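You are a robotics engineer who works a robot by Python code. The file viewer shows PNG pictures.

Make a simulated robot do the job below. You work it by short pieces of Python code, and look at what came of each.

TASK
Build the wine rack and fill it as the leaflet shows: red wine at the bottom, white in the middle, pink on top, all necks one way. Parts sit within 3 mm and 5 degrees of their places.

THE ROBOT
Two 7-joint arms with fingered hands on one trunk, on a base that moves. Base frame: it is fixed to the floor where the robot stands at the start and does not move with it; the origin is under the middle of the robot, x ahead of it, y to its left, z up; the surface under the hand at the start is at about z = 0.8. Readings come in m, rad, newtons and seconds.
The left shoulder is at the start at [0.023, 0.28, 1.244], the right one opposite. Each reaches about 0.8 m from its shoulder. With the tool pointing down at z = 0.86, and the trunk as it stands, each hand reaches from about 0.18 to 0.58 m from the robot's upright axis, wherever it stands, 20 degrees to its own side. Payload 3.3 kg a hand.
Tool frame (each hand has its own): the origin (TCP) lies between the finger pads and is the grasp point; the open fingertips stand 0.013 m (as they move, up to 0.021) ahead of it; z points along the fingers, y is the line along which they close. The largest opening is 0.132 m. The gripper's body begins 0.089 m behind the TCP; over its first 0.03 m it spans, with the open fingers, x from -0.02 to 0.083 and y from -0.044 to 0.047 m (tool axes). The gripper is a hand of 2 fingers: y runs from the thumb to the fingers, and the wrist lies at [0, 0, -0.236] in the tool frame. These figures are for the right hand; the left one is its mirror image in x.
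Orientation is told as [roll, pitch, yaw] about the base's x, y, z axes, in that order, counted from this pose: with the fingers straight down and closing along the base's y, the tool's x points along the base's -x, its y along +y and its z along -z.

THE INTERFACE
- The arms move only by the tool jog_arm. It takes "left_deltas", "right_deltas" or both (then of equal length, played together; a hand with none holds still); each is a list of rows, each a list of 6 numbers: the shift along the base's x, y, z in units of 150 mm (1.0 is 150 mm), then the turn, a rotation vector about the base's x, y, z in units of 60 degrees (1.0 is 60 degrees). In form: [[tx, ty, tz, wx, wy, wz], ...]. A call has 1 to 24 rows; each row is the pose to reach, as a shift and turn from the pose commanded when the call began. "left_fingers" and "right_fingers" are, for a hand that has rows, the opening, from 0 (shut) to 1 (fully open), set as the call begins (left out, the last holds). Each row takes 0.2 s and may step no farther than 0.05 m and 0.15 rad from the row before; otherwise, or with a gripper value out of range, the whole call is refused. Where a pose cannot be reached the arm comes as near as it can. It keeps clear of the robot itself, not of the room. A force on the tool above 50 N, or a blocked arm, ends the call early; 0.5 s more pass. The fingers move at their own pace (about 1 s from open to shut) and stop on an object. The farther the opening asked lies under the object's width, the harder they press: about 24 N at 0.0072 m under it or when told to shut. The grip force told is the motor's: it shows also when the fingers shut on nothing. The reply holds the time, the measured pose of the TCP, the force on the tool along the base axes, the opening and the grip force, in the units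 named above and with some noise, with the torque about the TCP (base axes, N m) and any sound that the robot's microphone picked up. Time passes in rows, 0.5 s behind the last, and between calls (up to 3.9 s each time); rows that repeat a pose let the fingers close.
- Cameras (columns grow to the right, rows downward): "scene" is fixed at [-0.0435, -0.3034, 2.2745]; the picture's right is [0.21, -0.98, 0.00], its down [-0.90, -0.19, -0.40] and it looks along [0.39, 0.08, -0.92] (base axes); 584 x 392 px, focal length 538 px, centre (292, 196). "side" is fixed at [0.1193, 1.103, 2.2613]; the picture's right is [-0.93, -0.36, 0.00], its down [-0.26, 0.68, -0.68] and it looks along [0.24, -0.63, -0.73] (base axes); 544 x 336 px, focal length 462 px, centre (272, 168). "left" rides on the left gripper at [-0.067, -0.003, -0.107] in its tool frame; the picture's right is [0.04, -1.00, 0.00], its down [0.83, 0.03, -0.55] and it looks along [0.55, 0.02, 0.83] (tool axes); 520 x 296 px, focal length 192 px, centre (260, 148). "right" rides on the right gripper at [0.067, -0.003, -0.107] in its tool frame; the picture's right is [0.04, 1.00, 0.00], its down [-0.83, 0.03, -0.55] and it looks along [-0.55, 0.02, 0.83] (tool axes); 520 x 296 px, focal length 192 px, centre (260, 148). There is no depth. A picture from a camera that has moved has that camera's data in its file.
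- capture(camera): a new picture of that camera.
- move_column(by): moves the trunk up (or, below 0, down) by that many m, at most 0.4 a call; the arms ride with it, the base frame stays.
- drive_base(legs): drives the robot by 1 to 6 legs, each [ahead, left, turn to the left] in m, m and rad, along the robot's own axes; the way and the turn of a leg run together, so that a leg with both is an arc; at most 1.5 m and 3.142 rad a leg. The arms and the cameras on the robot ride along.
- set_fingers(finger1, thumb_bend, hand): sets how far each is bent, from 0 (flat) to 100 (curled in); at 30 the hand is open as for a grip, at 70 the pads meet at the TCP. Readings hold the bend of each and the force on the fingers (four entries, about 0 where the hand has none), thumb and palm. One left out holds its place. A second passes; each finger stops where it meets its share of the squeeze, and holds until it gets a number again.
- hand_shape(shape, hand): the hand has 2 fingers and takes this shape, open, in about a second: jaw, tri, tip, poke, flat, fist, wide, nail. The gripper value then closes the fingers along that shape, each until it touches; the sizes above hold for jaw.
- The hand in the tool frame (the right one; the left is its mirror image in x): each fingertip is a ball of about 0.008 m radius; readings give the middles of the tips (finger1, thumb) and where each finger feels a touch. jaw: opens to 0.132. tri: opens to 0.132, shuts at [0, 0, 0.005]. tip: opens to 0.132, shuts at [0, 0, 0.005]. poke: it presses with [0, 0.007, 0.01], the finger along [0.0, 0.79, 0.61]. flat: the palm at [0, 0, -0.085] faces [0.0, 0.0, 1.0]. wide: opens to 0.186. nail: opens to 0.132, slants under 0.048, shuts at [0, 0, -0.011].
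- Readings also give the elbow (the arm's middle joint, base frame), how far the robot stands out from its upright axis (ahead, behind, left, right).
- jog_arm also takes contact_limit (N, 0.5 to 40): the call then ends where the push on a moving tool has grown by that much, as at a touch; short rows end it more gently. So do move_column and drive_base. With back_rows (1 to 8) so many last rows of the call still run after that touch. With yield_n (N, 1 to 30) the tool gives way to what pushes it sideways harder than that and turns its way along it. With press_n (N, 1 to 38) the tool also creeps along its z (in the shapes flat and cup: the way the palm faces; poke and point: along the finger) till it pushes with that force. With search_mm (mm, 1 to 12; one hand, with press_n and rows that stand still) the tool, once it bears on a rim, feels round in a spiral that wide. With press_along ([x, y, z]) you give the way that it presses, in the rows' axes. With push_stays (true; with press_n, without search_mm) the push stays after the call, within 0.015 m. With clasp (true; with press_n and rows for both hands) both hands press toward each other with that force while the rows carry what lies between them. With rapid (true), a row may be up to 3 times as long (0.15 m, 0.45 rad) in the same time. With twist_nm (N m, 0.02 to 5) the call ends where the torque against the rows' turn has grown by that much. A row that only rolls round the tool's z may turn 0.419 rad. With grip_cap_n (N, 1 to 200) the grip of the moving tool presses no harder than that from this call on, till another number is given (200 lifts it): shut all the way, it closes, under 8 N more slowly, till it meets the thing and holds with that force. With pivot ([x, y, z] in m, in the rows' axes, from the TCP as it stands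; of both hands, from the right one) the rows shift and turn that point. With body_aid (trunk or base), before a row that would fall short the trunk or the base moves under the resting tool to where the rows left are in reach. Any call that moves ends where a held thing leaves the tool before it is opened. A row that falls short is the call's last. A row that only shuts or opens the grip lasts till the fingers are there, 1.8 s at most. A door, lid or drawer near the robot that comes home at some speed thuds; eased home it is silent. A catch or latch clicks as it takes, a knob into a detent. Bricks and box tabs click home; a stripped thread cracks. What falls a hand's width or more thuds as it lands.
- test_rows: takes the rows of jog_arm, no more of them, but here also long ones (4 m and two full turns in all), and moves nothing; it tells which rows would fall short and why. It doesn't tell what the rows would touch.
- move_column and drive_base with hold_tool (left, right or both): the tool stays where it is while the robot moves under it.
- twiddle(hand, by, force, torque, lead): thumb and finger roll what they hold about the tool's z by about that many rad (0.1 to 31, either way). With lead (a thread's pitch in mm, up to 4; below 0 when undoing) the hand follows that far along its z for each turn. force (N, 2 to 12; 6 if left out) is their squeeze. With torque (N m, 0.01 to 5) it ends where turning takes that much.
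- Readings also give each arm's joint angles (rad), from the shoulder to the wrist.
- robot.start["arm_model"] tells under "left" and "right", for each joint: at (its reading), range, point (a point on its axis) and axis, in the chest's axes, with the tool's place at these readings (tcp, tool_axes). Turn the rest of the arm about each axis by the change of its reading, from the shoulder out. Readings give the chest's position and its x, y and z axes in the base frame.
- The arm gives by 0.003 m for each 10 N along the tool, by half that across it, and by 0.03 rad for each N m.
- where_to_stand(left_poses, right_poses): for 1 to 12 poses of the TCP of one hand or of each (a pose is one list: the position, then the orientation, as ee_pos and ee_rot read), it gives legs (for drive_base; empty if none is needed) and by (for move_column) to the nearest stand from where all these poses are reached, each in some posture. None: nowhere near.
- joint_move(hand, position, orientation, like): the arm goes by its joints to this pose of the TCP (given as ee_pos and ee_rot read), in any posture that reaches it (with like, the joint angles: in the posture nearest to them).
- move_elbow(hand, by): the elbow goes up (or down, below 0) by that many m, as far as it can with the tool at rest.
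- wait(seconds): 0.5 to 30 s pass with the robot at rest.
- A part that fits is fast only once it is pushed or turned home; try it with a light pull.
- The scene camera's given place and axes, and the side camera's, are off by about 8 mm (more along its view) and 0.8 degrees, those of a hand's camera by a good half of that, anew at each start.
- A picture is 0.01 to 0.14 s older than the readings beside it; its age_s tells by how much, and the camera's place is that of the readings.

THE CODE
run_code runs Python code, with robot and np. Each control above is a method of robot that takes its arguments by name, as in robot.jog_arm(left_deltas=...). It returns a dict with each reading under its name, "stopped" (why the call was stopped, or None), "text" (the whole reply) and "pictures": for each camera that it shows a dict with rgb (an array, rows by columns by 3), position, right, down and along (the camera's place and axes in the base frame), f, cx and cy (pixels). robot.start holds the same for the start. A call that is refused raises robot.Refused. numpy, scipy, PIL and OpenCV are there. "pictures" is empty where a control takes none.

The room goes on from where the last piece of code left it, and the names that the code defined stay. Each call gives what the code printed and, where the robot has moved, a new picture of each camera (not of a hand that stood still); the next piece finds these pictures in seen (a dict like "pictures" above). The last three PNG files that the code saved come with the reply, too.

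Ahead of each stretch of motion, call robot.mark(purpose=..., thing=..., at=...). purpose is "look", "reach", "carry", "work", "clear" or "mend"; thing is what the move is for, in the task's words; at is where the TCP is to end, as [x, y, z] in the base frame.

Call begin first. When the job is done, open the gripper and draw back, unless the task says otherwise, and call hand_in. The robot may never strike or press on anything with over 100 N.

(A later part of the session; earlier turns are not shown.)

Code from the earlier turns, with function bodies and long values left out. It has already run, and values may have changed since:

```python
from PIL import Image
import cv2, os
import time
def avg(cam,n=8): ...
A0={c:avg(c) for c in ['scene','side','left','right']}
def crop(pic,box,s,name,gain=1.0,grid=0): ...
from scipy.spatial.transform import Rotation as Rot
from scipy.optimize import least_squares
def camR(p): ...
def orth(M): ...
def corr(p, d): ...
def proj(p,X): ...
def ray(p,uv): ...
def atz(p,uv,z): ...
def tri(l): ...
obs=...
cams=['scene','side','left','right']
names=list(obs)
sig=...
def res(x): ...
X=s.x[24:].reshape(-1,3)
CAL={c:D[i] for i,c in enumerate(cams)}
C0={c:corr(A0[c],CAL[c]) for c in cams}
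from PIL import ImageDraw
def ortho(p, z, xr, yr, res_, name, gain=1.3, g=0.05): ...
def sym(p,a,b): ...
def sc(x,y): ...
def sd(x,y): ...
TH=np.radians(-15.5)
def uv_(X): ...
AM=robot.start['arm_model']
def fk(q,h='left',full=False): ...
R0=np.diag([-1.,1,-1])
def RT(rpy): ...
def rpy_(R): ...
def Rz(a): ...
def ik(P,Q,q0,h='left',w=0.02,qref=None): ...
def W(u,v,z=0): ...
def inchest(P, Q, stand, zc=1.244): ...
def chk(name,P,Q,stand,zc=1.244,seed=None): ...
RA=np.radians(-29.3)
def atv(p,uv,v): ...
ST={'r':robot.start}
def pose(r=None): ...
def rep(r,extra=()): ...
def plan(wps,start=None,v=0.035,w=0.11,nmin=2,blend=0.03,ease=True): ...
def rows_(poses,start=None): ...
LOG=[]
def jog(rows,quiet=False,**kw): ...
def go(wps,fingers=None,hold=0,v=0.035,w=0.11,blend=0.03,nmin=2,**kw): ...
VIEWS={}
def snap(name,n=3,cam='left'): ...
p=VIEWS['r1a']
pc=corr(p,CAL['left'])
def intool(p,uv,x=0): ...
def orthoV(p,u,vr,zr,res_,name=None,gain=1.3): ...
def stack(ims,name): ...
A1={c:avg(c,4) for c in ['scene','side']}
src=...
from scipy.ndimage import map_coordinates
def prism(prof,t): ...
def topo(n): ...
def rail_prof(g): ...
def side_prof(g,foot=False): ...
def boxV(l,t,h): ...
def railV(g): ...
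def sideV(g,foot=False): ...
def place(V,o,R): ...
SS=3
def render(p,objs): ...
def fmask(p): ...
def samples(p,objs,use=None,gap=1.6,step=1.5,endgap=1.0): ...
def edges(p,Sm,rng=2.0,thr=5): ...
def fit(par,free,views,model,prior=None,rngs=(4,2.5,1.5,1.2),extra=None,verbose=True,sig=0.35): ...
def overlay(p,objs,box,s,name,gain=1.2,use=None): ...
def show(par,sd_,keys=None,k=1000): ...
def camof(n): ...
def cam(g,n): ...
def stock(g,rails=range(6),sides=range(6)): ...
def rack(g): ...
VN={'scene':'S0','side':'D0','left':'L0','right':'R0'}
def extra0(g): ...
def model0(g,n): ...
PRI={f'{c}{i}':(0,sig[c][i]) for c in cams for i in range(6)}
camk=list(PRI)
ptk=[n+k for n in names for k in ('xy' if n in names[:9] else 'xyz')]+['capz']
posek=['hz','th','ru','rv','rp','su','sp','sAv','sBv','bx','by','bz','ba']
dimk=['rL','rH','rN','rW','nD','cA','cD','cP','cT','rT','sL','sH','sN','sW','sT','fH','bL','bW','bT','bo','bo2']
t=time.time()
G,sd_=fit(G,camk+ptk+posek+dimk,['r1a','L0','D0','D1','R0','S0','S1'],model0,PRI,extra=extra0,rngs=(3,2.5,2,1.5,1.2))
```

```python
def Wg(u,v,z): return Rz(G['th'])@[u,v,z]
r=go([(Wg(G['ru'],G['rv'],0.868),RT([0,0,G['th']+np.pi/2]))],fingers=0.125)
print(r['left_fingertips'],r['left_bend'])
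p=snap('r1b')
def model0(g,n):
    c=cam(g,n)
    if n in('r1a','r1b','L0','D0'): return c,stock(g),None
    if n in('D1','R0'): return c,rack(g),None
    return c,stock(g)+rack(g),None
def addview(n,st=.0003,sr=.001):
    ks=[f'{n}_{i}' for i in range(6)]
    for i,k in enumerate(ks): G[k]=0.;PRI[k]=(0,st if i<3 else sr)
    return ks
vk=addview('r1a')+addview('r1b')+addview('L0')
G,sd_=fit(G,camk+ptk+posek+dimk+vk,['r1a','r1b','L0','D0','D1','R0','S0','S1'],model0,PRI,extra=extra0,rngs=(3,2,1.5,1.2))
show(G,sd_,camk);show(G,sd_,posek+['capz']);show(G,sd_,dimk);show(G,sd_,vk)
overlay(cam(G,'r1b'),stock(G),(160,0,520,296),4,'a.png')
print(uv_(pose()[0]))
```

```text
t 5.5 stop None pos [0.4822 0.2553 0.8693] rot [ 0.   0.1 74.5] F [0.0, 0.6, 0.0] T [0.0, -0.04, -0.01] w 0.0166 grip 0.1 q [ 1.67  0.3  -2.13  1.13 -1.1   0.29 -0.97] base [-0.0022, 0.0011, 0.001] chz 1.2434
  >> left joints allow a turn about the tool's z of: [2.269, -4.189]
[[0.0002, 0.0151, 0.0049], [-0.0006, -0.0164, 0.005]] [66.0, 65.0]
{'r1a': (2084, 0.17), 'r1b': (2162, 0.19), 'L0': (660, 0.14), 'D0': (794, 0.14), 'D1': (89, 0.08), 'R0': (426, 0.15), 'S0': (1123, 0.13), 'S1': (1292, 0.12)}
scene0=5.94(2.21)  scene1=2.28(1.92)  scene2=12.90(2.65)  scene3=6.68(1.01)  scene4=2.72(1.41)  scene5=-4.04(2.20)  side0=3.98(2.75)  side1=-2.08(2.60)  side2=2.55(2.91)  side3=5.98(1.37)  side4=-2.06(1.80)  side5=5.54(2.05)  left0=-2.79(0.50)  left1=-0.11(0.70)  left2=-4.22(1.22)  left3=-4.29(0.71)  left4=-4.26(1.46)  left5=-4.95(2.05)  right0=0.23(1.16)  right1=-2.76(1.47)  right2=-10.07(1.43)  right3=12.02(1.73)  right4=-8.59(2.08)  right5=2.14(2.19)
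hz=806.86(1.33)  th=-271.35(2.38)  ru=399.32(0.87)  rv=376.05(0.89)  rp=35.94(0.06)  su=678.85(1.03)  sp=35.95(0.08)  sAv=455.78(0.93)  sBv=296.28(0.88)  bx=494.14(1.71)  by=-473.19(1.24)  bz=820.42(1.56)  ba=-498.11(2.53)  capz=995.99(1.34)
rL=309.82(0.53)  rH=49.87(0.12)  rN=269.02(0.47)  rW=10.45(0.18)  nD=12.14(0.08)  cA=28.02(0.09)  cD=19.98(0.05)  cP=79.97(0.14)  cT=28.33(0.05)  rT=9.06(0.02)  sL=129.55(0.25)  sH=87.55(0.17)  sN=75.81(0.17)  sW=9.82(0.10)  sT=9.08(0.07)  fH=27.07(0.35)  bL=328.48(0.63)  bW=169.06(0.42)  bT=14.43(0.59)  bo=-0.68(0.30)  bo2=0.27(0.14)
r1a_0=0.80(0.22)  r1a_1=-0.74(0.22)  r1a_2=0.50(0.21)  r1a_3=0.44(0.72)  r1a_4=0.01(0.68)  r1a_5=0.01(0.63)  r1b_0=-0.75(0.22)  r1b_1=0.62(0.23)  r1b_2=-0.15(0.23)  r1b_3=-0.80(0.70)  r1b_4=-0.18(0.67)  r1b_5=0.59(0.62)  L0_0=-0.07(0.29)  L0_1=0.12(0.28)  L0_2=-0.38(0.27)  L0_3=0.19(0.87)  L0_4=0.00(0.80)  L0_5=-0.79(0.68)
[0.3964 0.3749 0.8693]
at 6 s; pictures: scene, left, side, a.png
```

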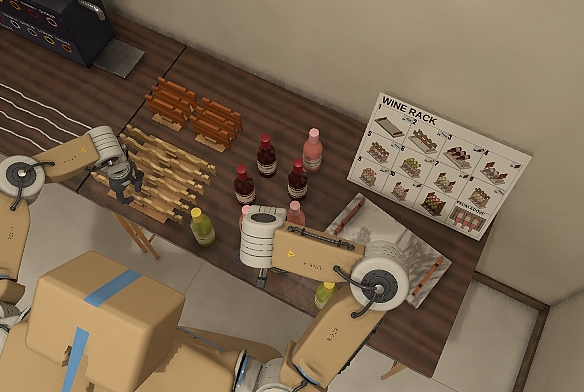

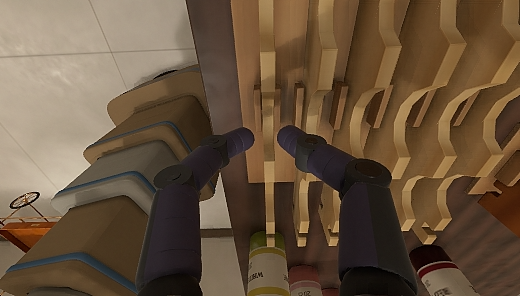

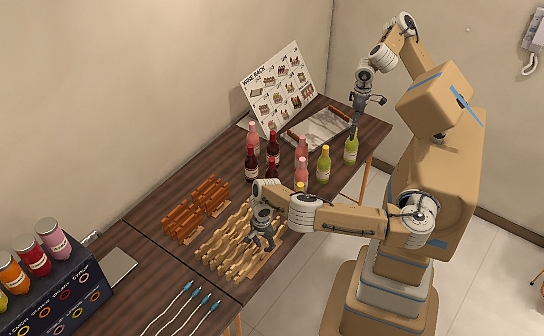

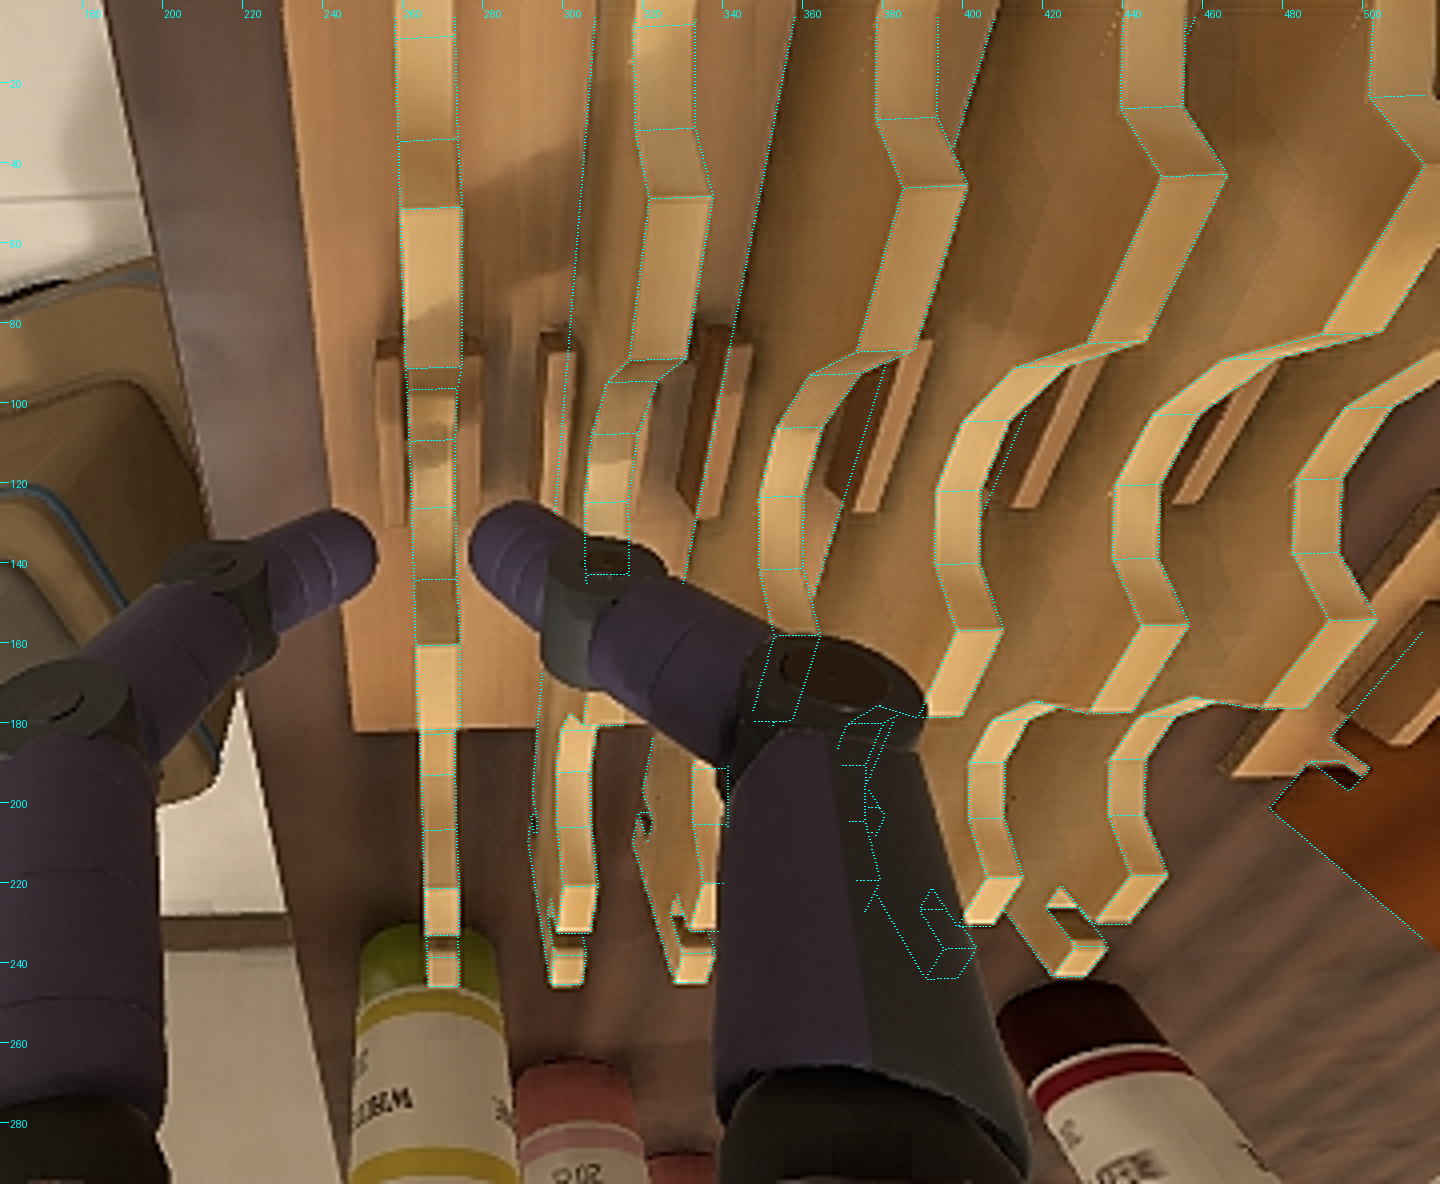

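```python
def tipfit(p,guess,angs):
    # outline of the ball tip: directions in camera axes, then the cone that holds them
    a=p['rgb'].astype(np.float32);s=a[...,0]*1.0+a[...,1]*0.3-a[...,2]*0.6;pts=[]
    for an in np.radians(angs):
        d=np.array([np.cos(an),-np.sin(an)]);o=np.arange(7,17,.1);U=np.array(guess)+o[:,None]*d-.5
        pr=map_coordinates(s,[U[:,1],U[:,0]],order=3);g=pr[10:]-pr[:-10];pts.append(np.array(guess)+o[5+g.argmax()]*d)
    pts=np.array(pts);Dn=np.c_[(pts-[p['cx'],p['cy']])/p['f'],np.ones(len(pts))];Dn/=np.linalg.norm(Dn,axis=1)[:,None]
    def f(x):
        c=np.r_[x[:2],1];c/=np.linalg.norm(c);return (np.arccos(Dn@c)-x[2])*192
    x=least_squares(f,np.r_[(np.array(guess)-[260,148])/192.3,.06],loss='soft_l1',f_scale=.3)
    return x.x[:2]*p['f']+[260,148],x.x[2],np.std(x.fun)
TIPS={}
for n,(a,b) in {'r1a':((235.5,138),(296.5,136)),'r1b':((241.5,138),(288.5,136))}.items():
    TIPS[n]=[tipfit(VIEWS[n],a,np.arange(-60,110,6)),tipfit(VIEWS[n],b,np.arange(70,230,6))];print(n,TIPS[n])
    c=cam(G,n);P_,Q_=c['tcp']
    cm=corr(VIEWS[n],np.array([G[f'left{i}'] for i in range(6)]))
    print([intool(cm,t[0]) for t in TIPS[n]],[0.008/np.sin(t[1]) for t in TIPS[n]],[np.linalg.norm(intool(cm,t[0])-Q_.T@(cm['position']-P_)) for t in TIPS[n]])
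for n in ['L0','r1a','r1b']:
    p=VIEWS[n];P_,Q_=p['tcp'];print(n,Q_.T@(p['position']-P_),Q_.T@p['along'],Q_.T@p['right'])
for l in LOG: print(l['left_ee_pos'],l['left_joint angles'],l['chest position'], np.array(l['chest position'])+np.array(l['chest axes']).T@fk(l['left_joint angles'])[0])
```

```text
r1a [(array([236.5379, 137.621 ]), np.float64(0.05479063338247795), np.float64(1.07914531643653)), (array([297.7895, 137.3675]), np.float64(0.06401118614232747), np.float64(0.1890064751970487))]
[array([0.    , 0.0214, 0.005 ]), array([ 0.    , -0.021 ,  0.0027])] [np.float64(0.14608343785926634), np.float64(0.1250635449489226)] [np.float64(0.1360651481306847), np.float64(0.13447880983048682)]
r1b [(array([242.6706, 139.0821]), np.float64(0.060582093904548204), np.float64(0.163945024723222)), (array([289.8051, 138.0061]), np.float64(0.0651011245941576), np.float64(0.19073449483327262))]
[array([0.    , 0.0146, 0.0044]), array([ 0.    , -0.0181,  0.0039])] [np.float64(0.13213303085240496), np.float64(0.12297258642568909)] [np.float64(0.134894851755451), np.float64(0.13466934037055295)]
L0 [-0.0659 -0.0032 -0.1055] [0.5523 0.0229 0.8334] [ 0.0418 -0.9992 -0.0003]
r1a [-0.0655 -0.0012 -0.1076] [0.5512 0.0231 0.8341] [ 0.0426 -0.9991 -0.0004]
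r1b [-0.0661 -0.0036 -0.1073] [0.5498 0.0228 0.835 ] [ 0.0412 -0.9991  0.0002]
[0.4902, 0.2534, 0.9697] [1.887, 0.302, -2.11, 1.171, -1.262, 0.431, -0.983] [0.0072, -0.0, 1.2434] [0.4856 0.254  0.9724]
[0.4822, 0.2553, 0.8693] [1.67, 0.3, -2.135, 1.127, -1.105, 0.291, -0.967] [0.0071, 0.0001, 1.2434] [0.4796 0.256  0.8724]
at 6 s; pictures: none, as the robot has not moved
```

```python
def tipfit(p,guess,angs):
    a=p['rgb'].astype(np.float32);s=a[...,0]*1.0+a[...,1]*0.3-a[...,2]*0.6
    c0=np.r_[(np.array(guess)-[260,148])/192.3,.061]
    for it in range(3):
        c=np.r_[c0[:2],1];c/=np.linalg.norm(c);e1=np.cross([0,1,0],c);e1/=np.linalg.norm(e1);e2=np.cross(c,e1);Dn=[]
        for an in np.radians(angs):
            o=c0[2]+np.arange(-.02,.02,.0005)/(1+it*.5);Dv=c*np.cos(o)[:,None]+np.sin(o)[:,None]*(e1*np.cos(an)-e2*np.sin(an))
            U=Dv[:,:2]/Dv[:,2:]*192.3+[259.5,147.5];pr=map_coordinates(s,[U[:,1],U[:,0]],order=3);g=pr[12:]-pr[:-12];Dn.append(Dv[6+g.argmax()])
        Dn=np.array(Dn)
        def f(x):
            c=np.r_[x[:2],1];c/=np.linalg.norm(c);return np.r_[(np.arccos(Dn@c)-x[2])*192,(x[2]-.061)*100]
        x=least_squares(f,c0,loss='cauchy',f_scale=.25);c0=x.x
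    return x.x[:2]*p['f']+[260,148],x.x[2],np.median(abs(x.fun))
TIPS={}
for n,(a,b) in {'r1a':((235.5,138),(296.5,136)),'r1b':((242.5,139),(289.5,138)),'L0':((158.5,142),(375,135))}.items():
    TIPS[n]=[tipfit(VIEWS[n],a,np.arange(-40,120,6)),tipfit(VIEWS[n],b,np.arange(60,210,6))];print(n,TIPS[n])
CT=np.array([-0.0660,-0.003,-0.107]);CR=orth(np.mean([VIEWS[n]['tcp'][1].T@camR(VIEWS[n]) for n in ['L0','r1a','r1b']],0))
NOM=dict(position=CT,right=CR[:,0],down=CR[:,1],along=CR[:,2],f=192.3,cx=260.,cy=148.)
def camtool(g): return corr(NOM,np.array([g[f'left{i}'] for i in range(6)]))
def toolof(g,n):
    c=cam(g,n);t=camtool(g);Q_=camR(c)@camR(t).T;return c['position']-Q_@t['position'],Q_
def tipres(g):
    t=camtool(g);r=[]
    for n,w,s in [('L0',.0742,.5),('r1a',g['hw_a'],.6),('r1b',g['hw_b'],.6)]:
        r+=list((proj(t,[0,w-.0005,.005])-TIPS[n][0][0])/s)+list((proj(t,[0,-w-.0005,.005])-TIPS[n][1][0])/s)
    return r
G['hw_a']=.021;G['hw_b']=.016
ex_old=extra0
def extra1(g): return ex_old(g)[:-4]+tipres(g)
vk=addview('r1a',.0007,.002)+addview('r1b',.0007,.002)+addview('L0',.0007,.002)
PRI['rp']=(.036,.00003);PRI['cP']=(.08,.0001)
G,sd_=fit(G,camk+ptk+posek+dimk+vk+['hw_a','hw_b'],['r1a','r1b','L0','D0','D1','R0','S0','S1'],model0,PRI,extra=extra1,rngs=(2,1.5,1.2))
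show(G,sd_,camk);show(G,sd_,posek+['capz','hw_a','hw_b']);show(G,sd_,dimk);show(G,sd_,vk);print(np.round(tipres(G),1))
P_,Q_=toolof(G,'r1b');print('tool',Rz(G['th']).T@P_,np.degrees(rpy_(Q_)))
# ribs
a,b=cam(G,'r1a'),cam(G,'r1b')
for ua,ub in [((230+612/6,565/6),(160+700/4,517/4)),((230+635/6,565/6),(160+717/4,517/4)),((230+775/6,558/6),(160+853/4,512/4)),((230+797/6,558/6),(160+876/4,512/4))]:
    print(Rz(G['th']).T@tri([(a,ua),(b,ub)]))
```

```text
r1a [(array([234.8193, 139.2858]), np.float64(0.06201722205429797), np.float64(0.2300002870198572)), (array([298.1303, 137.5203]), np.float64(0.06575009984281165), np.float64(0.13171129520313096))]
r1b [(array([242.6871, 139.1554]), np.float64(0.06066106165580597), np.float64(0.08834096140609193)), (array([289.8688, 138.1179]), np.float64(0.0657531633381741), np.float64(0.16530784136330512))]
L0 [(array([159.5661, 141.845 ]), np.float64(0.054903654243566136), np.float64(0.1257613661395207)), (array([375.751, 135.594]), np.float64(0.05821002190424833), np.float64(0.0986676272746907))]
{'r1a': (2079, 0.17), 'r1b': (2159, 0.19), 'L0': (658, 0.14), 'D0': (784, 0.14), 'D1': (90, 0.08), 'R0': (427, 0.15), 'S0': (1123, 0.13), 'S1': (1297, 0.12)}
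scene0=6.56(2.13)  scene1=2.71(1.78)  scene2=13.17(1.33)  scene3=6.40(1.02)  scene4=2.54(1.34)  scene5=-5.57(1.88)  side0=5.10(2.63)  side1=-0.98(2.54)  side2=1.95(1.57)  side3=5.87(1.37)  side4=-2.58(1.64)  side5=3.92(1.82)  left0=-3.56(0.29)  left1=-0.84(0.23)  left2=-2.35(0.41)  left3=-4.48(1.23)  left4=-2.89(1.61)  left5=-6.01(1.77)  right0=-0.73(1.12)  right1=-3.66(1.21)  right2=-9.03(1.06)  right3=12.34(1.73)  right4=-7.60(2.01)  right5=1.06(1.94)
hz=804.49(0.60)  th=-269.61(2.02)  ru=399.31(0.81)  rv=375.17(0.92)  rp=35.98(0.02)  su=679.14(0.84)  sp=36.00(0.06)  sAv=454.94(0.94)  sBv=295.30(0.93)  bx=494.68(1.48)  by=-474.04(0.76)  bz=818.36(1.03)  ba=-496.56(2.23)  capz=994.32(0.71)  hw_a=21.75(0.30)  hw_b=16.21(0.30)
rL=310.19(0.29)  rH=49.92(0.10)  rN=269.32(0.24)  rW=10.59(0.17)  nD=12.15(0.08)  cA=28.04(0.07)  cD=20.00(0.03)  cP=80.05(0.06)  cT=28.36(0.03)  rT=9.07(0.02)  sL=129.67(0.15)  sH=87.64(0.11)  sN=75.89(0.12)  sW=9.84(0.10)  sT=9.09(0.07)  fH=27.12(0.34)  bL=328.86(0.39)  bW=169.20(0.33)  bT=14.50(0.59)  bo=-0.79(0.30)  bo2=0.27(0.14)
r1a_0=0.83(0.44)  r1a_1=-1.19(0.43)  r1a_2=0.45(0.43)  r1a_3=0.18(1.25)  r1a_4=-0.43(1.19)  r1a_5=-0.16(1.14)  r1b_0=-0.77(0.44)  r1b_1=0.29(0.43)  r1b_2=-0.10(0.43)  r1b_3=-0.51(1.23)  r1b_4=-0.49(1.18)  r1b_5=0.25(1.13)  L0_0=0.26(0.52)  L0_1=0.30(0.51)  L0_2=-0.75(0.47)  L0_3=0.24(1.40)  L0_4=0.87(1.29)  L0_5=-0.44(1.19)
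[ 0.3  0.1 -0.  -0.5 -0.3  0.6 -0.3  0.3 -0.1  0.4 -0.1 -0.3]
tool [0.3966 0.3745 0.8697] [ 0.0346  0.0016 74.4948]
[0.4852 0.348  0.8039]
[0.4914 0.3465 0.801 ]
[0.5462 0.3308 0.7646]
[0.5549 0.3289 0.7609]
at 6 s; pictures: none, as the robot has not moved
```

```python
for ua,ub in [((230+450/6,571/6),(160+700/4,518/4)),((230+472/6,571/6),(160+717/4,518/4)),((230+612/6,565/6),(160+853/4,512/4)),((230+635/6,565/6),(160+876/4,512/4)),((230+492/6,383/6),(160+754/4,343/4))]:
    print(Rz(G['th']).T@tri([(a,ua),(b,ub)]))
```

```text
[0.4594 0.3573 0.8242]
[0.4647 0.356  0.8215]
[0.4965 0.3555 0.8197]
[0.5016 0.3554 0.8199]
[0.4652 0.3952 0.8201]
at 6 s; pictures: none, as the robot has not moved
```

```python
BEL={'p':toolof(G,'r1b')}
def go(wps,fingers=None,hold=0,v=0.035,w=0.11,blend=0.03,nmin=2,pre=0,ease=True,**kw):
    st=BEL['p'];ps=plan(wps,start=st,v=v,w=w,blend=blend,nmin=nmin,ease=ease);ps=[st]*pre+ps+[ps[-1]]*hold
    assert len(ps)<=24,len(ps)
    if fingers is not None: kw['left_fingers']=fingers
    r=jog(rows_(ps,st),**kw)
    BEL['p']=ps[-1] if not r['stopped'] and np.linalg.norm(ps[-1][0]-pose()[0])<0.006 else pose()
    return r
def grip(f,n=1,**kw): return jog([[0.]*6]*n,left_fingers=f,**kw)
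Qp=RT([0,0,G['th']+np.pi/2])
tg=Wg(G['ru']-.0005,G['rv'],G['hz']+.030)
r=go([(tg+[0,0,.022],Qp),(tg,Qp)],v=0.009,blend=0.004,contact_limit=5)
if not r['stopped']:
    r=grip(0.0)
    print(r['left_fingertips'],r['left_finger forces'])
p=snap('r1c');crop(p,(160,0,400,296),4,'a.png',1.2,20)
```

```text
t 7.5 stop None pos [0.4855 0.2552 0.8338] rot [ 0.1  0.1 74.4] F [0.3, 0.2, 0.4] T [0.03, -0.04, -0.02] w 0.0167 grip 0.0 q [ 1.58  0.26 -2.16  1.02 -1.04  0.29 -1.  ] base [-0.0022, 0.0011, 0.001] chz 1.2434
  >> left joints allow a turn about the tool's z of: [2.269, -4.363]
t 8.4 stop None pos [0.4855 0.2545 0.8341] rot [ 0.   0.1 74.4] F [-0.3, -0.2, 1.9] T [0.02, 0.01, 0.01] w 0.006 grip 23.9 q [ 1.58  0.26 -2.16  1.03 -1.05  0.29 -1.  ] base [-0.0022, 0.0011, 0.001] chz 1.2434
  >> left joints allow a turn about the tool's z of: [2.269, -4.363]
[[0.0, 0.0123, 0.0048], [0.0008, -0.0101, 0.0051]] [5.8, 0.1, 0.1, 0.0, 6.3, 0.1]
at 8 s; pictures: scene, left, side, a.png
```

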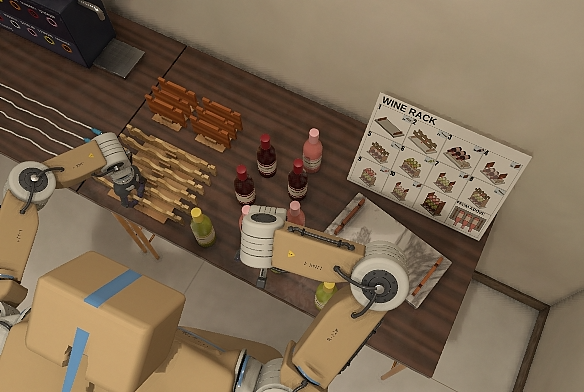

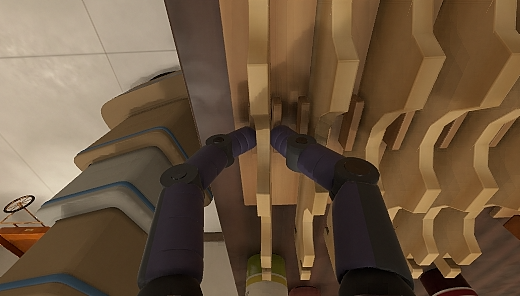

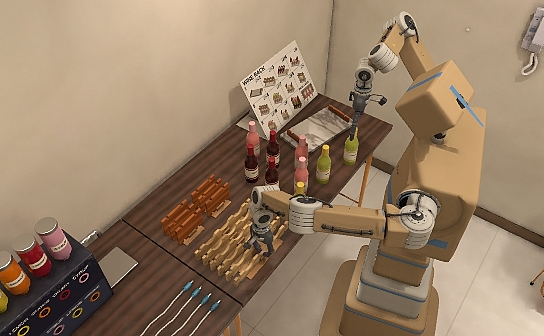

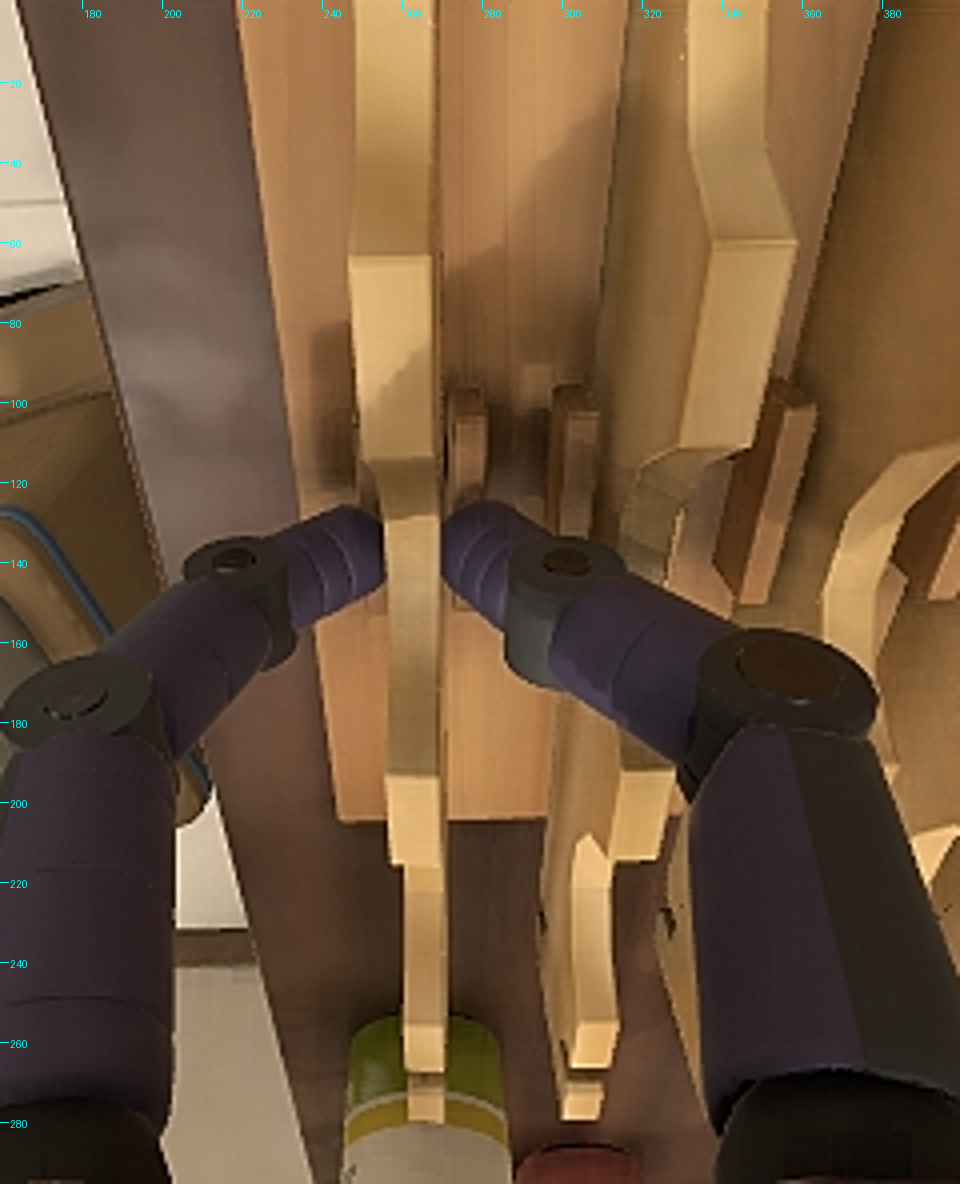

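```python
def heldV(g,n,kind,pre='h'):
    P_,Q_=toolof(g,n)
    R=Q_@Rot.from_rotvec([g[pre+'rx'],g[pre+'ry'],g[pre+'rz']]).as_matrix()@R0   # part axes: z up
    o=P_+Q_@[g[pre+'x'],g[pre+'y'],g[pre+'z_']]
    V=railV(g) if kind=='rail' else sideV(g)
    return place(V-[0,0,GH[kind]],o,R)
GH={'rail':.025,'side':.073}
HK=['hx','hy','hz_','hrx','hry','hrz']
def reset_held():
    for k in HK: G[k]=0.
    G['hz_']=.005
    for k,s in zip(HK,[.004,.002,.004,.1,.1,.1]): PRI[k]=(G[k],s)
reset_held()
vk1=addview('r1c',.001,.003)
def m1(g,n): return cam(g,n),stock(g,range(1,6))+[heldV(g,n,'rail')],None
G,sd_=fit(G,vk1+HK,['r1c'],m1,PRI,rngs=(6,4,3,2,1.2));show(G,sd_)
P_,Q_=toolof(G,'r1c');print('tool',Rz(G['th']).T@P_,np.degrees(rpy_(Q_)))
overlay(*m1(G,'r1c')[:2],(160,0,400,296),4,'a.png')
print([ (k,v) for k,v in ST['r'].items() if 'touch' in k]);print(ST['r']['text'])
```

```text
{'r1c': (2107, 0.22)}
r1c_0=-1.21(0.03)  r1c_1=0.50(0.05)  r1c_2=0.08(0.05)  r1c_3=-0.64(0.26)  r1c_4=1.90(0.25)  r1c_5=1.50(0.23)  hx=-0.57(0.09)  hy=1.15(0.05)  hz_=5.31(0.15)  hrx=65.08(2.65)  hry=0.20(1.25)  hrz=-1.09(0.35)
tool [0.399  0.3747 0.835 ] [ 0.0208  0.0406 74.5095]
[('left_touch', [[-0.0007, 0.01, 0.0113], [0.0006, -0.0093, 0.0106]])]
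t: 8.4
left_ee_pos: [0.4855, 0.2545, 0.8341]
left_ee_rot: [0.0, 0.001, 1.299]
left_ft_force: [-0.3, -0.2, 1.9]
left_mean force: [0.23, -0.26, 2.15]
left_ft_torque: [0.02, 0.01, 0.01]
left_width: 0.006
left_finger_force: 23.9
left_shape: jaw
left_bend: [67.0, 69.0]
left_finger forces: [5.8, 0.1, 0.1, 0.0, 6.3, 0.1]
left_fingertips: [[0.0, 0.0123, 0.0048], [0.0008, -0.0101, 0.0051]]
left_touch: [[-0.0007, 0.01, 0.0113], [0.0006, -0.0093, 0.0106]]
left_joint angles: [1.585, 0.26, -2.162, 1.026, -1.047, 0.29, -0.998]
left_elbow: [0.3093, 0.3327, 1.2263]
right_ee_pos: [0.2863, -0.1967, 1.1355]
right_ee_rot: [0.0, 0.002, -0.004]
right_ft_force: [0.6, -0.4, -0.4]
right_mean force: [0.02, 0.02, -0.19]
right_ft_torque: [0.05, -0.01, 0.01]
right_width: 0.132
right_finger_force: 0.0
right_shape: jaw
right_bend: [30.0, 30.0]
right_finger forces: [0.1, 0.0, 0.1, 0.1, 0.0, 0.0]
right_fingertips: [[0.0008, 0.0739, 0.0049], [0.0003, -0.0742, 0.0049]]
right_joint angles: [2.342, 0.522, -1.628, 2.166, -1.457, 0.721, 1.669]
right_elbow: [0.218, -0.4015, 1.4268]
left joints allow a turn about the tool's z of: [2.269, -4.363]
trunk travel left (down, up): [-0.525, 0.236]
robot x, y, heading: [-0.0022, 0.0011, 0.001]
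stands out: [0.541, 0.28, 0.409, 0.459]
chest position: [0.0069, -0.0002, 1.2434]
chest axes: [[0.9998, 0.0, -0.0183], [0.0, 1.0, 0.0002], [0.0183, -0.0002, 0.9998]]
at 8 s; pictures: a.png
```

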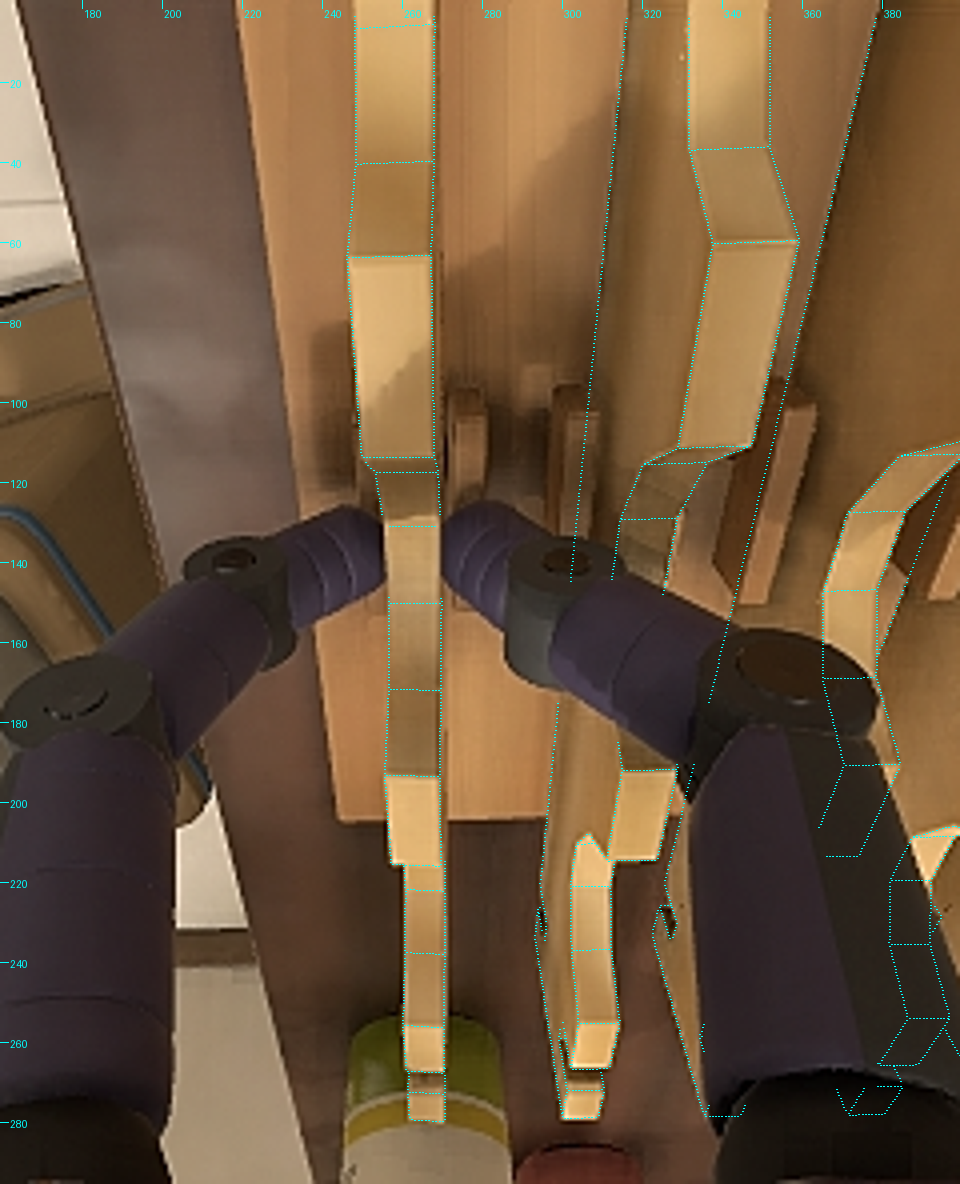

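```python
BEL['p']=toolof(G,'r1c')
robot.mark(purpose='carry',thing='first rail',at=[0.527,-0.492,0.85])
P_,Q_=BEL['p']
r=go([(P_+[0,0,.06],Q_)],v=0.012,hold=0)
print(r['left_fingertips'],r['left_finger forces'],r.get('left_touch'))
p=snap('r1d');vk1=addview('r1d',.001,.003)
G,sd_=fit(G,vk1+HK,['r1d'],m1,PRI,rngs=(6,4,3,2,1.2));show(G,sd_)
overlay(*m1(G,'r1d')[:2],(160,0,400,296),4,'a.png')
```

```text
t 10.2 stop None pos [0.4848 0.2563 0.8942] rot [ 0.   0.1 74.5] F [0.4, 0.7, -0.1] T [-0.02, 0.0, 0.0] w 0.0068 grip 24.3 q [ 1.72  0.31 -2.11  1.14 -1.15  0.31 -0.97] base [-0.0022, 0.0011, 0.001] chz 1.2434
  >> left joints allow a turn about the tool's z of: [2.269, -4.189]
[[-0.0002, 0.0109, 0.0036], [-0.0005, -0.0077, 0.0027]] [22.6, 0.1, 0.0, 0.0, 22.5, 0.0] [[0.0001, 0.0059, 0.0039], [0.0002, -0.004, 0.0034]]
{'r1d': (2121, 0.18)}
r1d_0=0.02(0.06)  r1d_1=0.68(0.09)  r1d_2=-0.13(0.07)  r1d_3=2.14(0.37)  r1d_4=-1.05(0.32)  r1d_5=0.22(0.30)  hx=-0.66(0.09)  hy=1.34(0.03)  hz_=3.69(0.14)  hrx=78.41(1.88)  hry=5.76(1.25)  hrz=-1.26(0.39)
at 10 s; pictures: scene, left, side, a.png
```

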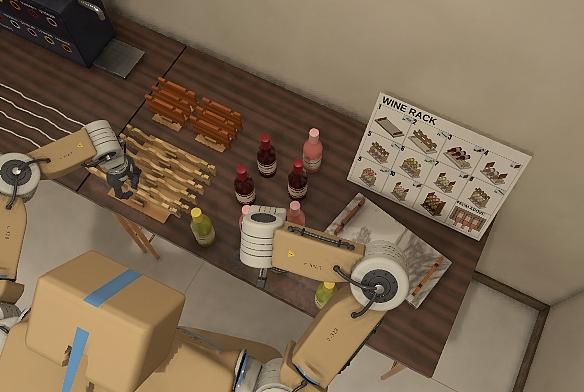

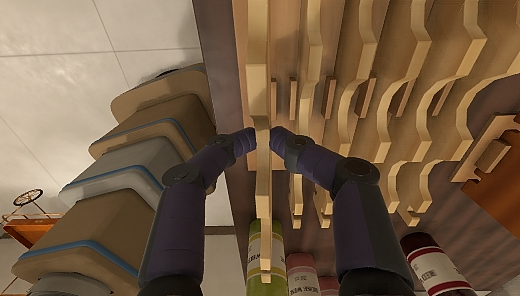

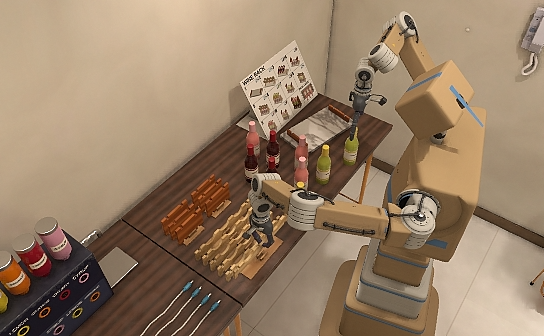

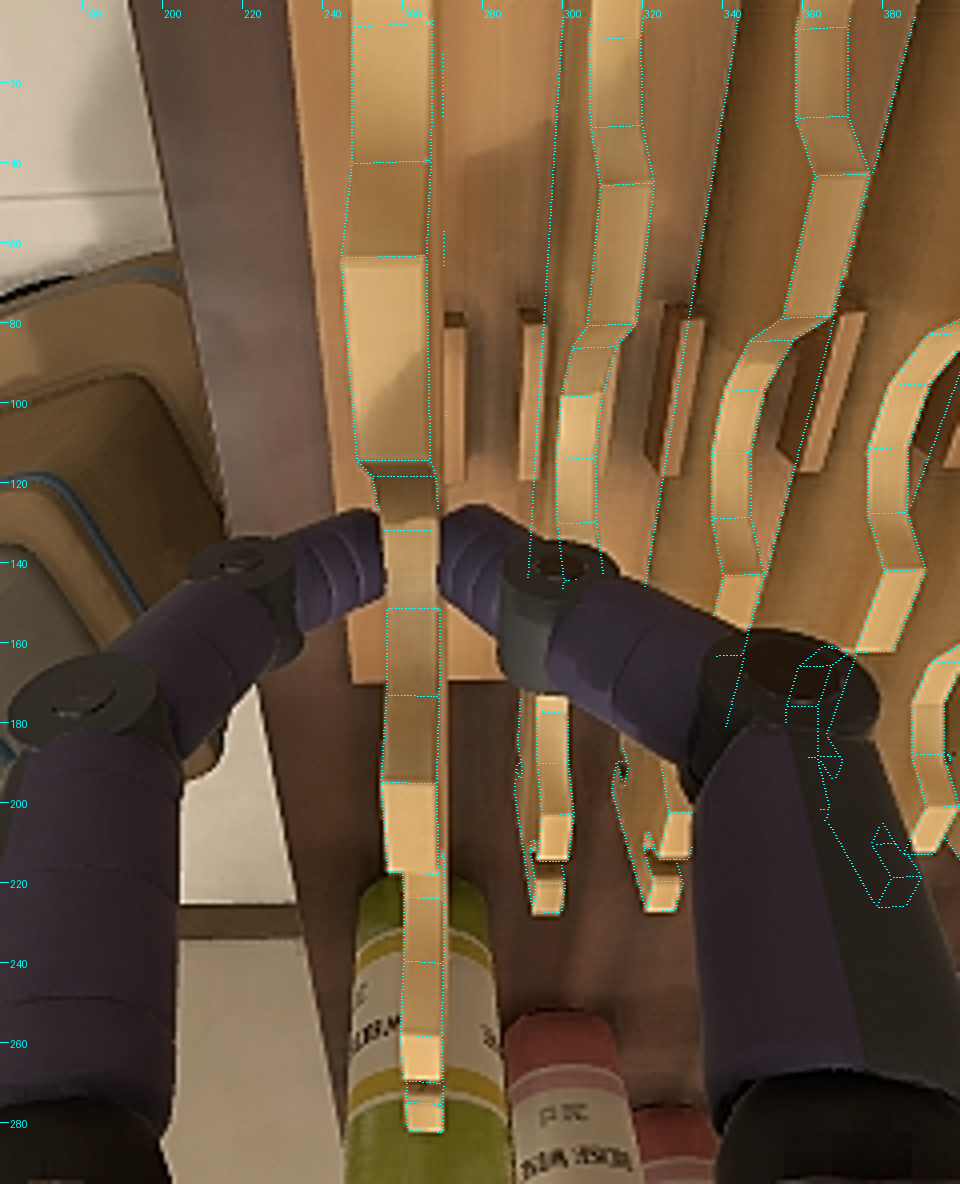

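```python
BOT={n:np.array([G[n+'x'],G[n+'y']]) for n in names[:9]};TZ=0.804
print({n:np.round(uv_([*b,0])[:2],3).tolist() for n,b in BOT.items()})
def seg(a,b,r,n=None):
    a,b=np.array(a,float),np.array(b,float);n=n or max(2,int(np.linalg.norm(b-a)/.012)+1)
    return np.c_[a+np.linspace(0,1,n)[:,None]*(b-a),np.full(n,r)]
def handS(op):
    t=op/2+.008;k=np.interp(t,[.012,.0215,.074],[.026,.033,.072]);m=np.interp(t,[.012,.0215,.074],[.044,.047,.06]);o=[]
    for s in(1,-1):
        o+=[seg([0,s*t,.005],[0,s*k,-.016],.0085),seg([0,s*k,-.016],[0,s*m,-.045],.0105),seg([0,s*m,-.045],[0,s*.033,-.1],.0135)]
    o+=[seg([0,-.025,-.108],[0,.025,-.108],.024),seg([0,0,-.135],[0,0,-.17],.044),seg([0,0,-.18],[0,0,-.24],.048),seg([-.067,0,-.113],[-.067,0,-.115],.021),seg([-.062,0,-.125],[-.03,0,-.15],.014)]
    return np.concatenate(o)
def bot_d(Sp,b):
    rho=np.linalg.norm(Sp[:,:2]-b,axis=1);h=Sp[:,2]-TZ
    hs=np.linspace(0,.19,20);rs=np.interp(hs,[0,.105,.125,.145,.19],[.028,.028,.023,.013,.013])
    return (np.sqrt(np.maximum(rho[:,None]-rs,0)**2+(h[:,None]-hs)**2).min(1)-Sp[:,3]).min()
def toW(Sp,P_,Q_): return np.c_[Sp[:,:3]@Q_.T+P_,Sp[:,3]]
def armS(q,stand,zc):
    p,R,pp,ax=fk(q,full=True);o=W(stand[0],stand[1],zc);Rb=Rz(stand[2]);o=o+Rb@[.01,0,0];Rb=Rb@Rot.from_rotvec([0,-0.018,0]).as_matrix();pw=pp@Rb.T+o
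    return np.concatenate([seg(pw[1],pw[3],.06),seg(pw[3],pw[4],.055),seg(pw[4],pw[5],.055)])
def Qpick(az,phi,side=1):
    # tool z leans by phi from straight down toward azimuth az (base frame); side=1: neck on tool +x (away from the camera)
    d=np.array([np.cos(az),np.sin(az),0]);z=d*np.sin(phi)-np.array([0,0,np.cos(phi)]);x=side*(d*np.cos(phi)+np.array([0,0,np.sin(phi)]))
    return np.array([x,np.cross(z,x),z]).T
def Qplace(phi,side=1):
    a=Rz(G['ba'])[:,0];z=a*np.cos(phi)-np.array([0,0,np.sin(phi)]);x=side*(-a*np.sin(phi)-np.array([0,0,np.cos(phi)]))
    return np.array([x,np.cross(z,x),z]).T
def margin(q):
    rg=np.array(AM['left']['range']);return np.minimum(q-rg[:,0],rg[:,1]-q).min()
def solve(P_,Q_,stand,zc,seeds=(-2.3,0,2.3)):
    best=None
    for j7 in seeds:
        q=np.array([1.7,.4,-2.0,1.4,-1.0,.3,j7]);r=ik(*inchest(P_,Q_,stand,zc),q);sc_=r[1]+.2*r[2]-1e-3*margin(r[0])
        if best is None or sc_<best[0]: best=(sc_,r)
    return best[1]
SC=(0.12,-0.36,np.radians(-45))
RCW=lambda a,b,z:np.array([G['bx'],G['by'],0])+Rz(G['ba'])@[a,b,z]
for phi in (45,60):
  for b_ in (.08,-.08):
    for z,zc in ((.89,1.244),(1.07,1.35)):
        q,e,er=solve(RCW(0,b_,z),Qplace(np.radians(phi)),SC,zc);print('place',phi,b_,z,np.round(q,2),round(e,4),round(er,3))
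left=dict(BOT)
for n in ['R3','R2','R1']:
    b=left.pop(n)
    for phi in (45,55):
        out=[]
        for az in range(-60,150,15):
            Q_=Qpick(np.radians(az),np.radians(phi));P_=np.r_[b,TZ+.075]-Q_[:,2]*.005
            cl=min(bot_d(toW(handS(.075),P_-Q_[:,2]*s,Q_),o) for o in left.values() for s in (0,.04))
            if cl<0.008: continue
            q,e,er=solve(P_,Q_,SC,1.244)
            if e<.002 and er<.02:
                ca=min(bot_d(armS(q,SC,1.244),o) for o in left.values());print(n,phi,az,'clear %.3f arm %.3f'%(cl,ca),np.round(q,2),'m %.2f'%margin(q))
```

```text
{'R1': [0.556, 0.104], 'R2': [0.667, 0.094], 'R3': [0.642, -0.02], 'P3': [0.745, -0.015], 'P2': [0.53, -0.069], 'P1': [0.462, 0.034], 'W1': [0.395, 0.145], 'W2': [0.424, -0.074], 'W3': [0.388, -0.236]}
place 45 0.08 0.89 [ 0.78  1.11 -1.76  2.34  0.69 -1.4   2.78] 0.0001 0.001
place 45 0.08 1.07 [-0.13  0.43 -0.11  2.51 -0.01 -1.66  2.19] 0.0012 0.002
place 45 -0.08 0.89 [ 0.96  0.5  -1.84  2.05  0.76 -1.76  2.82] 0.0 0.0
place 45 -0.08 1.07 [ 1.99 -0.16 -2.37  2.19 -1.29 -0.53 -0.52] 0.0 0.0
place 60 0.08 0.89 [-0.03  0.45 -0.31  2.27  0.59 -1.73  1.73] 0.0 0.0
place 60 0.08 1.07 [ 2.02  0.82 -2.25  2.4  -1.23 -0.53 -1.35] 0.0 0.0
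place 60 -0.08 0.89 [ 1.74  0.15 -2.22  1.95 -1.18 -0.51 -1.05] 0.0 0.0
place 60 -0.08 1.07 [ 2.    0.15 -2.21  2.08 -1.16 -0.3  -0.99] 0.0 0.0
R3 45 60 clear 0.012 arm 0.079 [ 1.7   0.62 -2.57  1.74 -1.43 -0.19  2.96] m 0.00
R3 45 75 clear 0.018 arm 0.108 [ 1.66  0.57 -2.55  1.48 -1.44  0.04  2.95] m 0.01
R3 45 90 clear 0.010 arm 0.120 [ 1.59  0.52 -2.57  1.17 -1.47  0.27  2.89] m 0.00
R2 45 45 clear 0.009 arm 0.014 [ 1.55  1.25 -2.2   1.8  -1.45 -0.79  2.31] m 0.01
R2 45 60 clear 0.019 arm 0.043 [ 1.64  1.05 -2.38  1.59 -1.45 -0.5   2.51] m 0.01
R2 45 75 clear 0.016 arm 0.047 [ 1.6   0.92 -2.4   1.31 -1.46 -0.23  2.57] m 0.01
R2 55 60 clear 0.015 arm 0.027 [ 1.56  0.83 -2.54  1.53 -1.47 -0.45  2.74] m 0.00
R1 45 -60 clear 0.025 arm 0.039 [ 1.45  2.23 -2.25  1.59 -0.24  0.63 -0.7 ] m 0.32
R1 55 -60 clear 0.023 arm 0.035 [ 1.81  2.36 -2.24  1.41 -0.62  0.76 -1.02] m 0.20
at 10 s; pictures: none, as the robot has not moved
```

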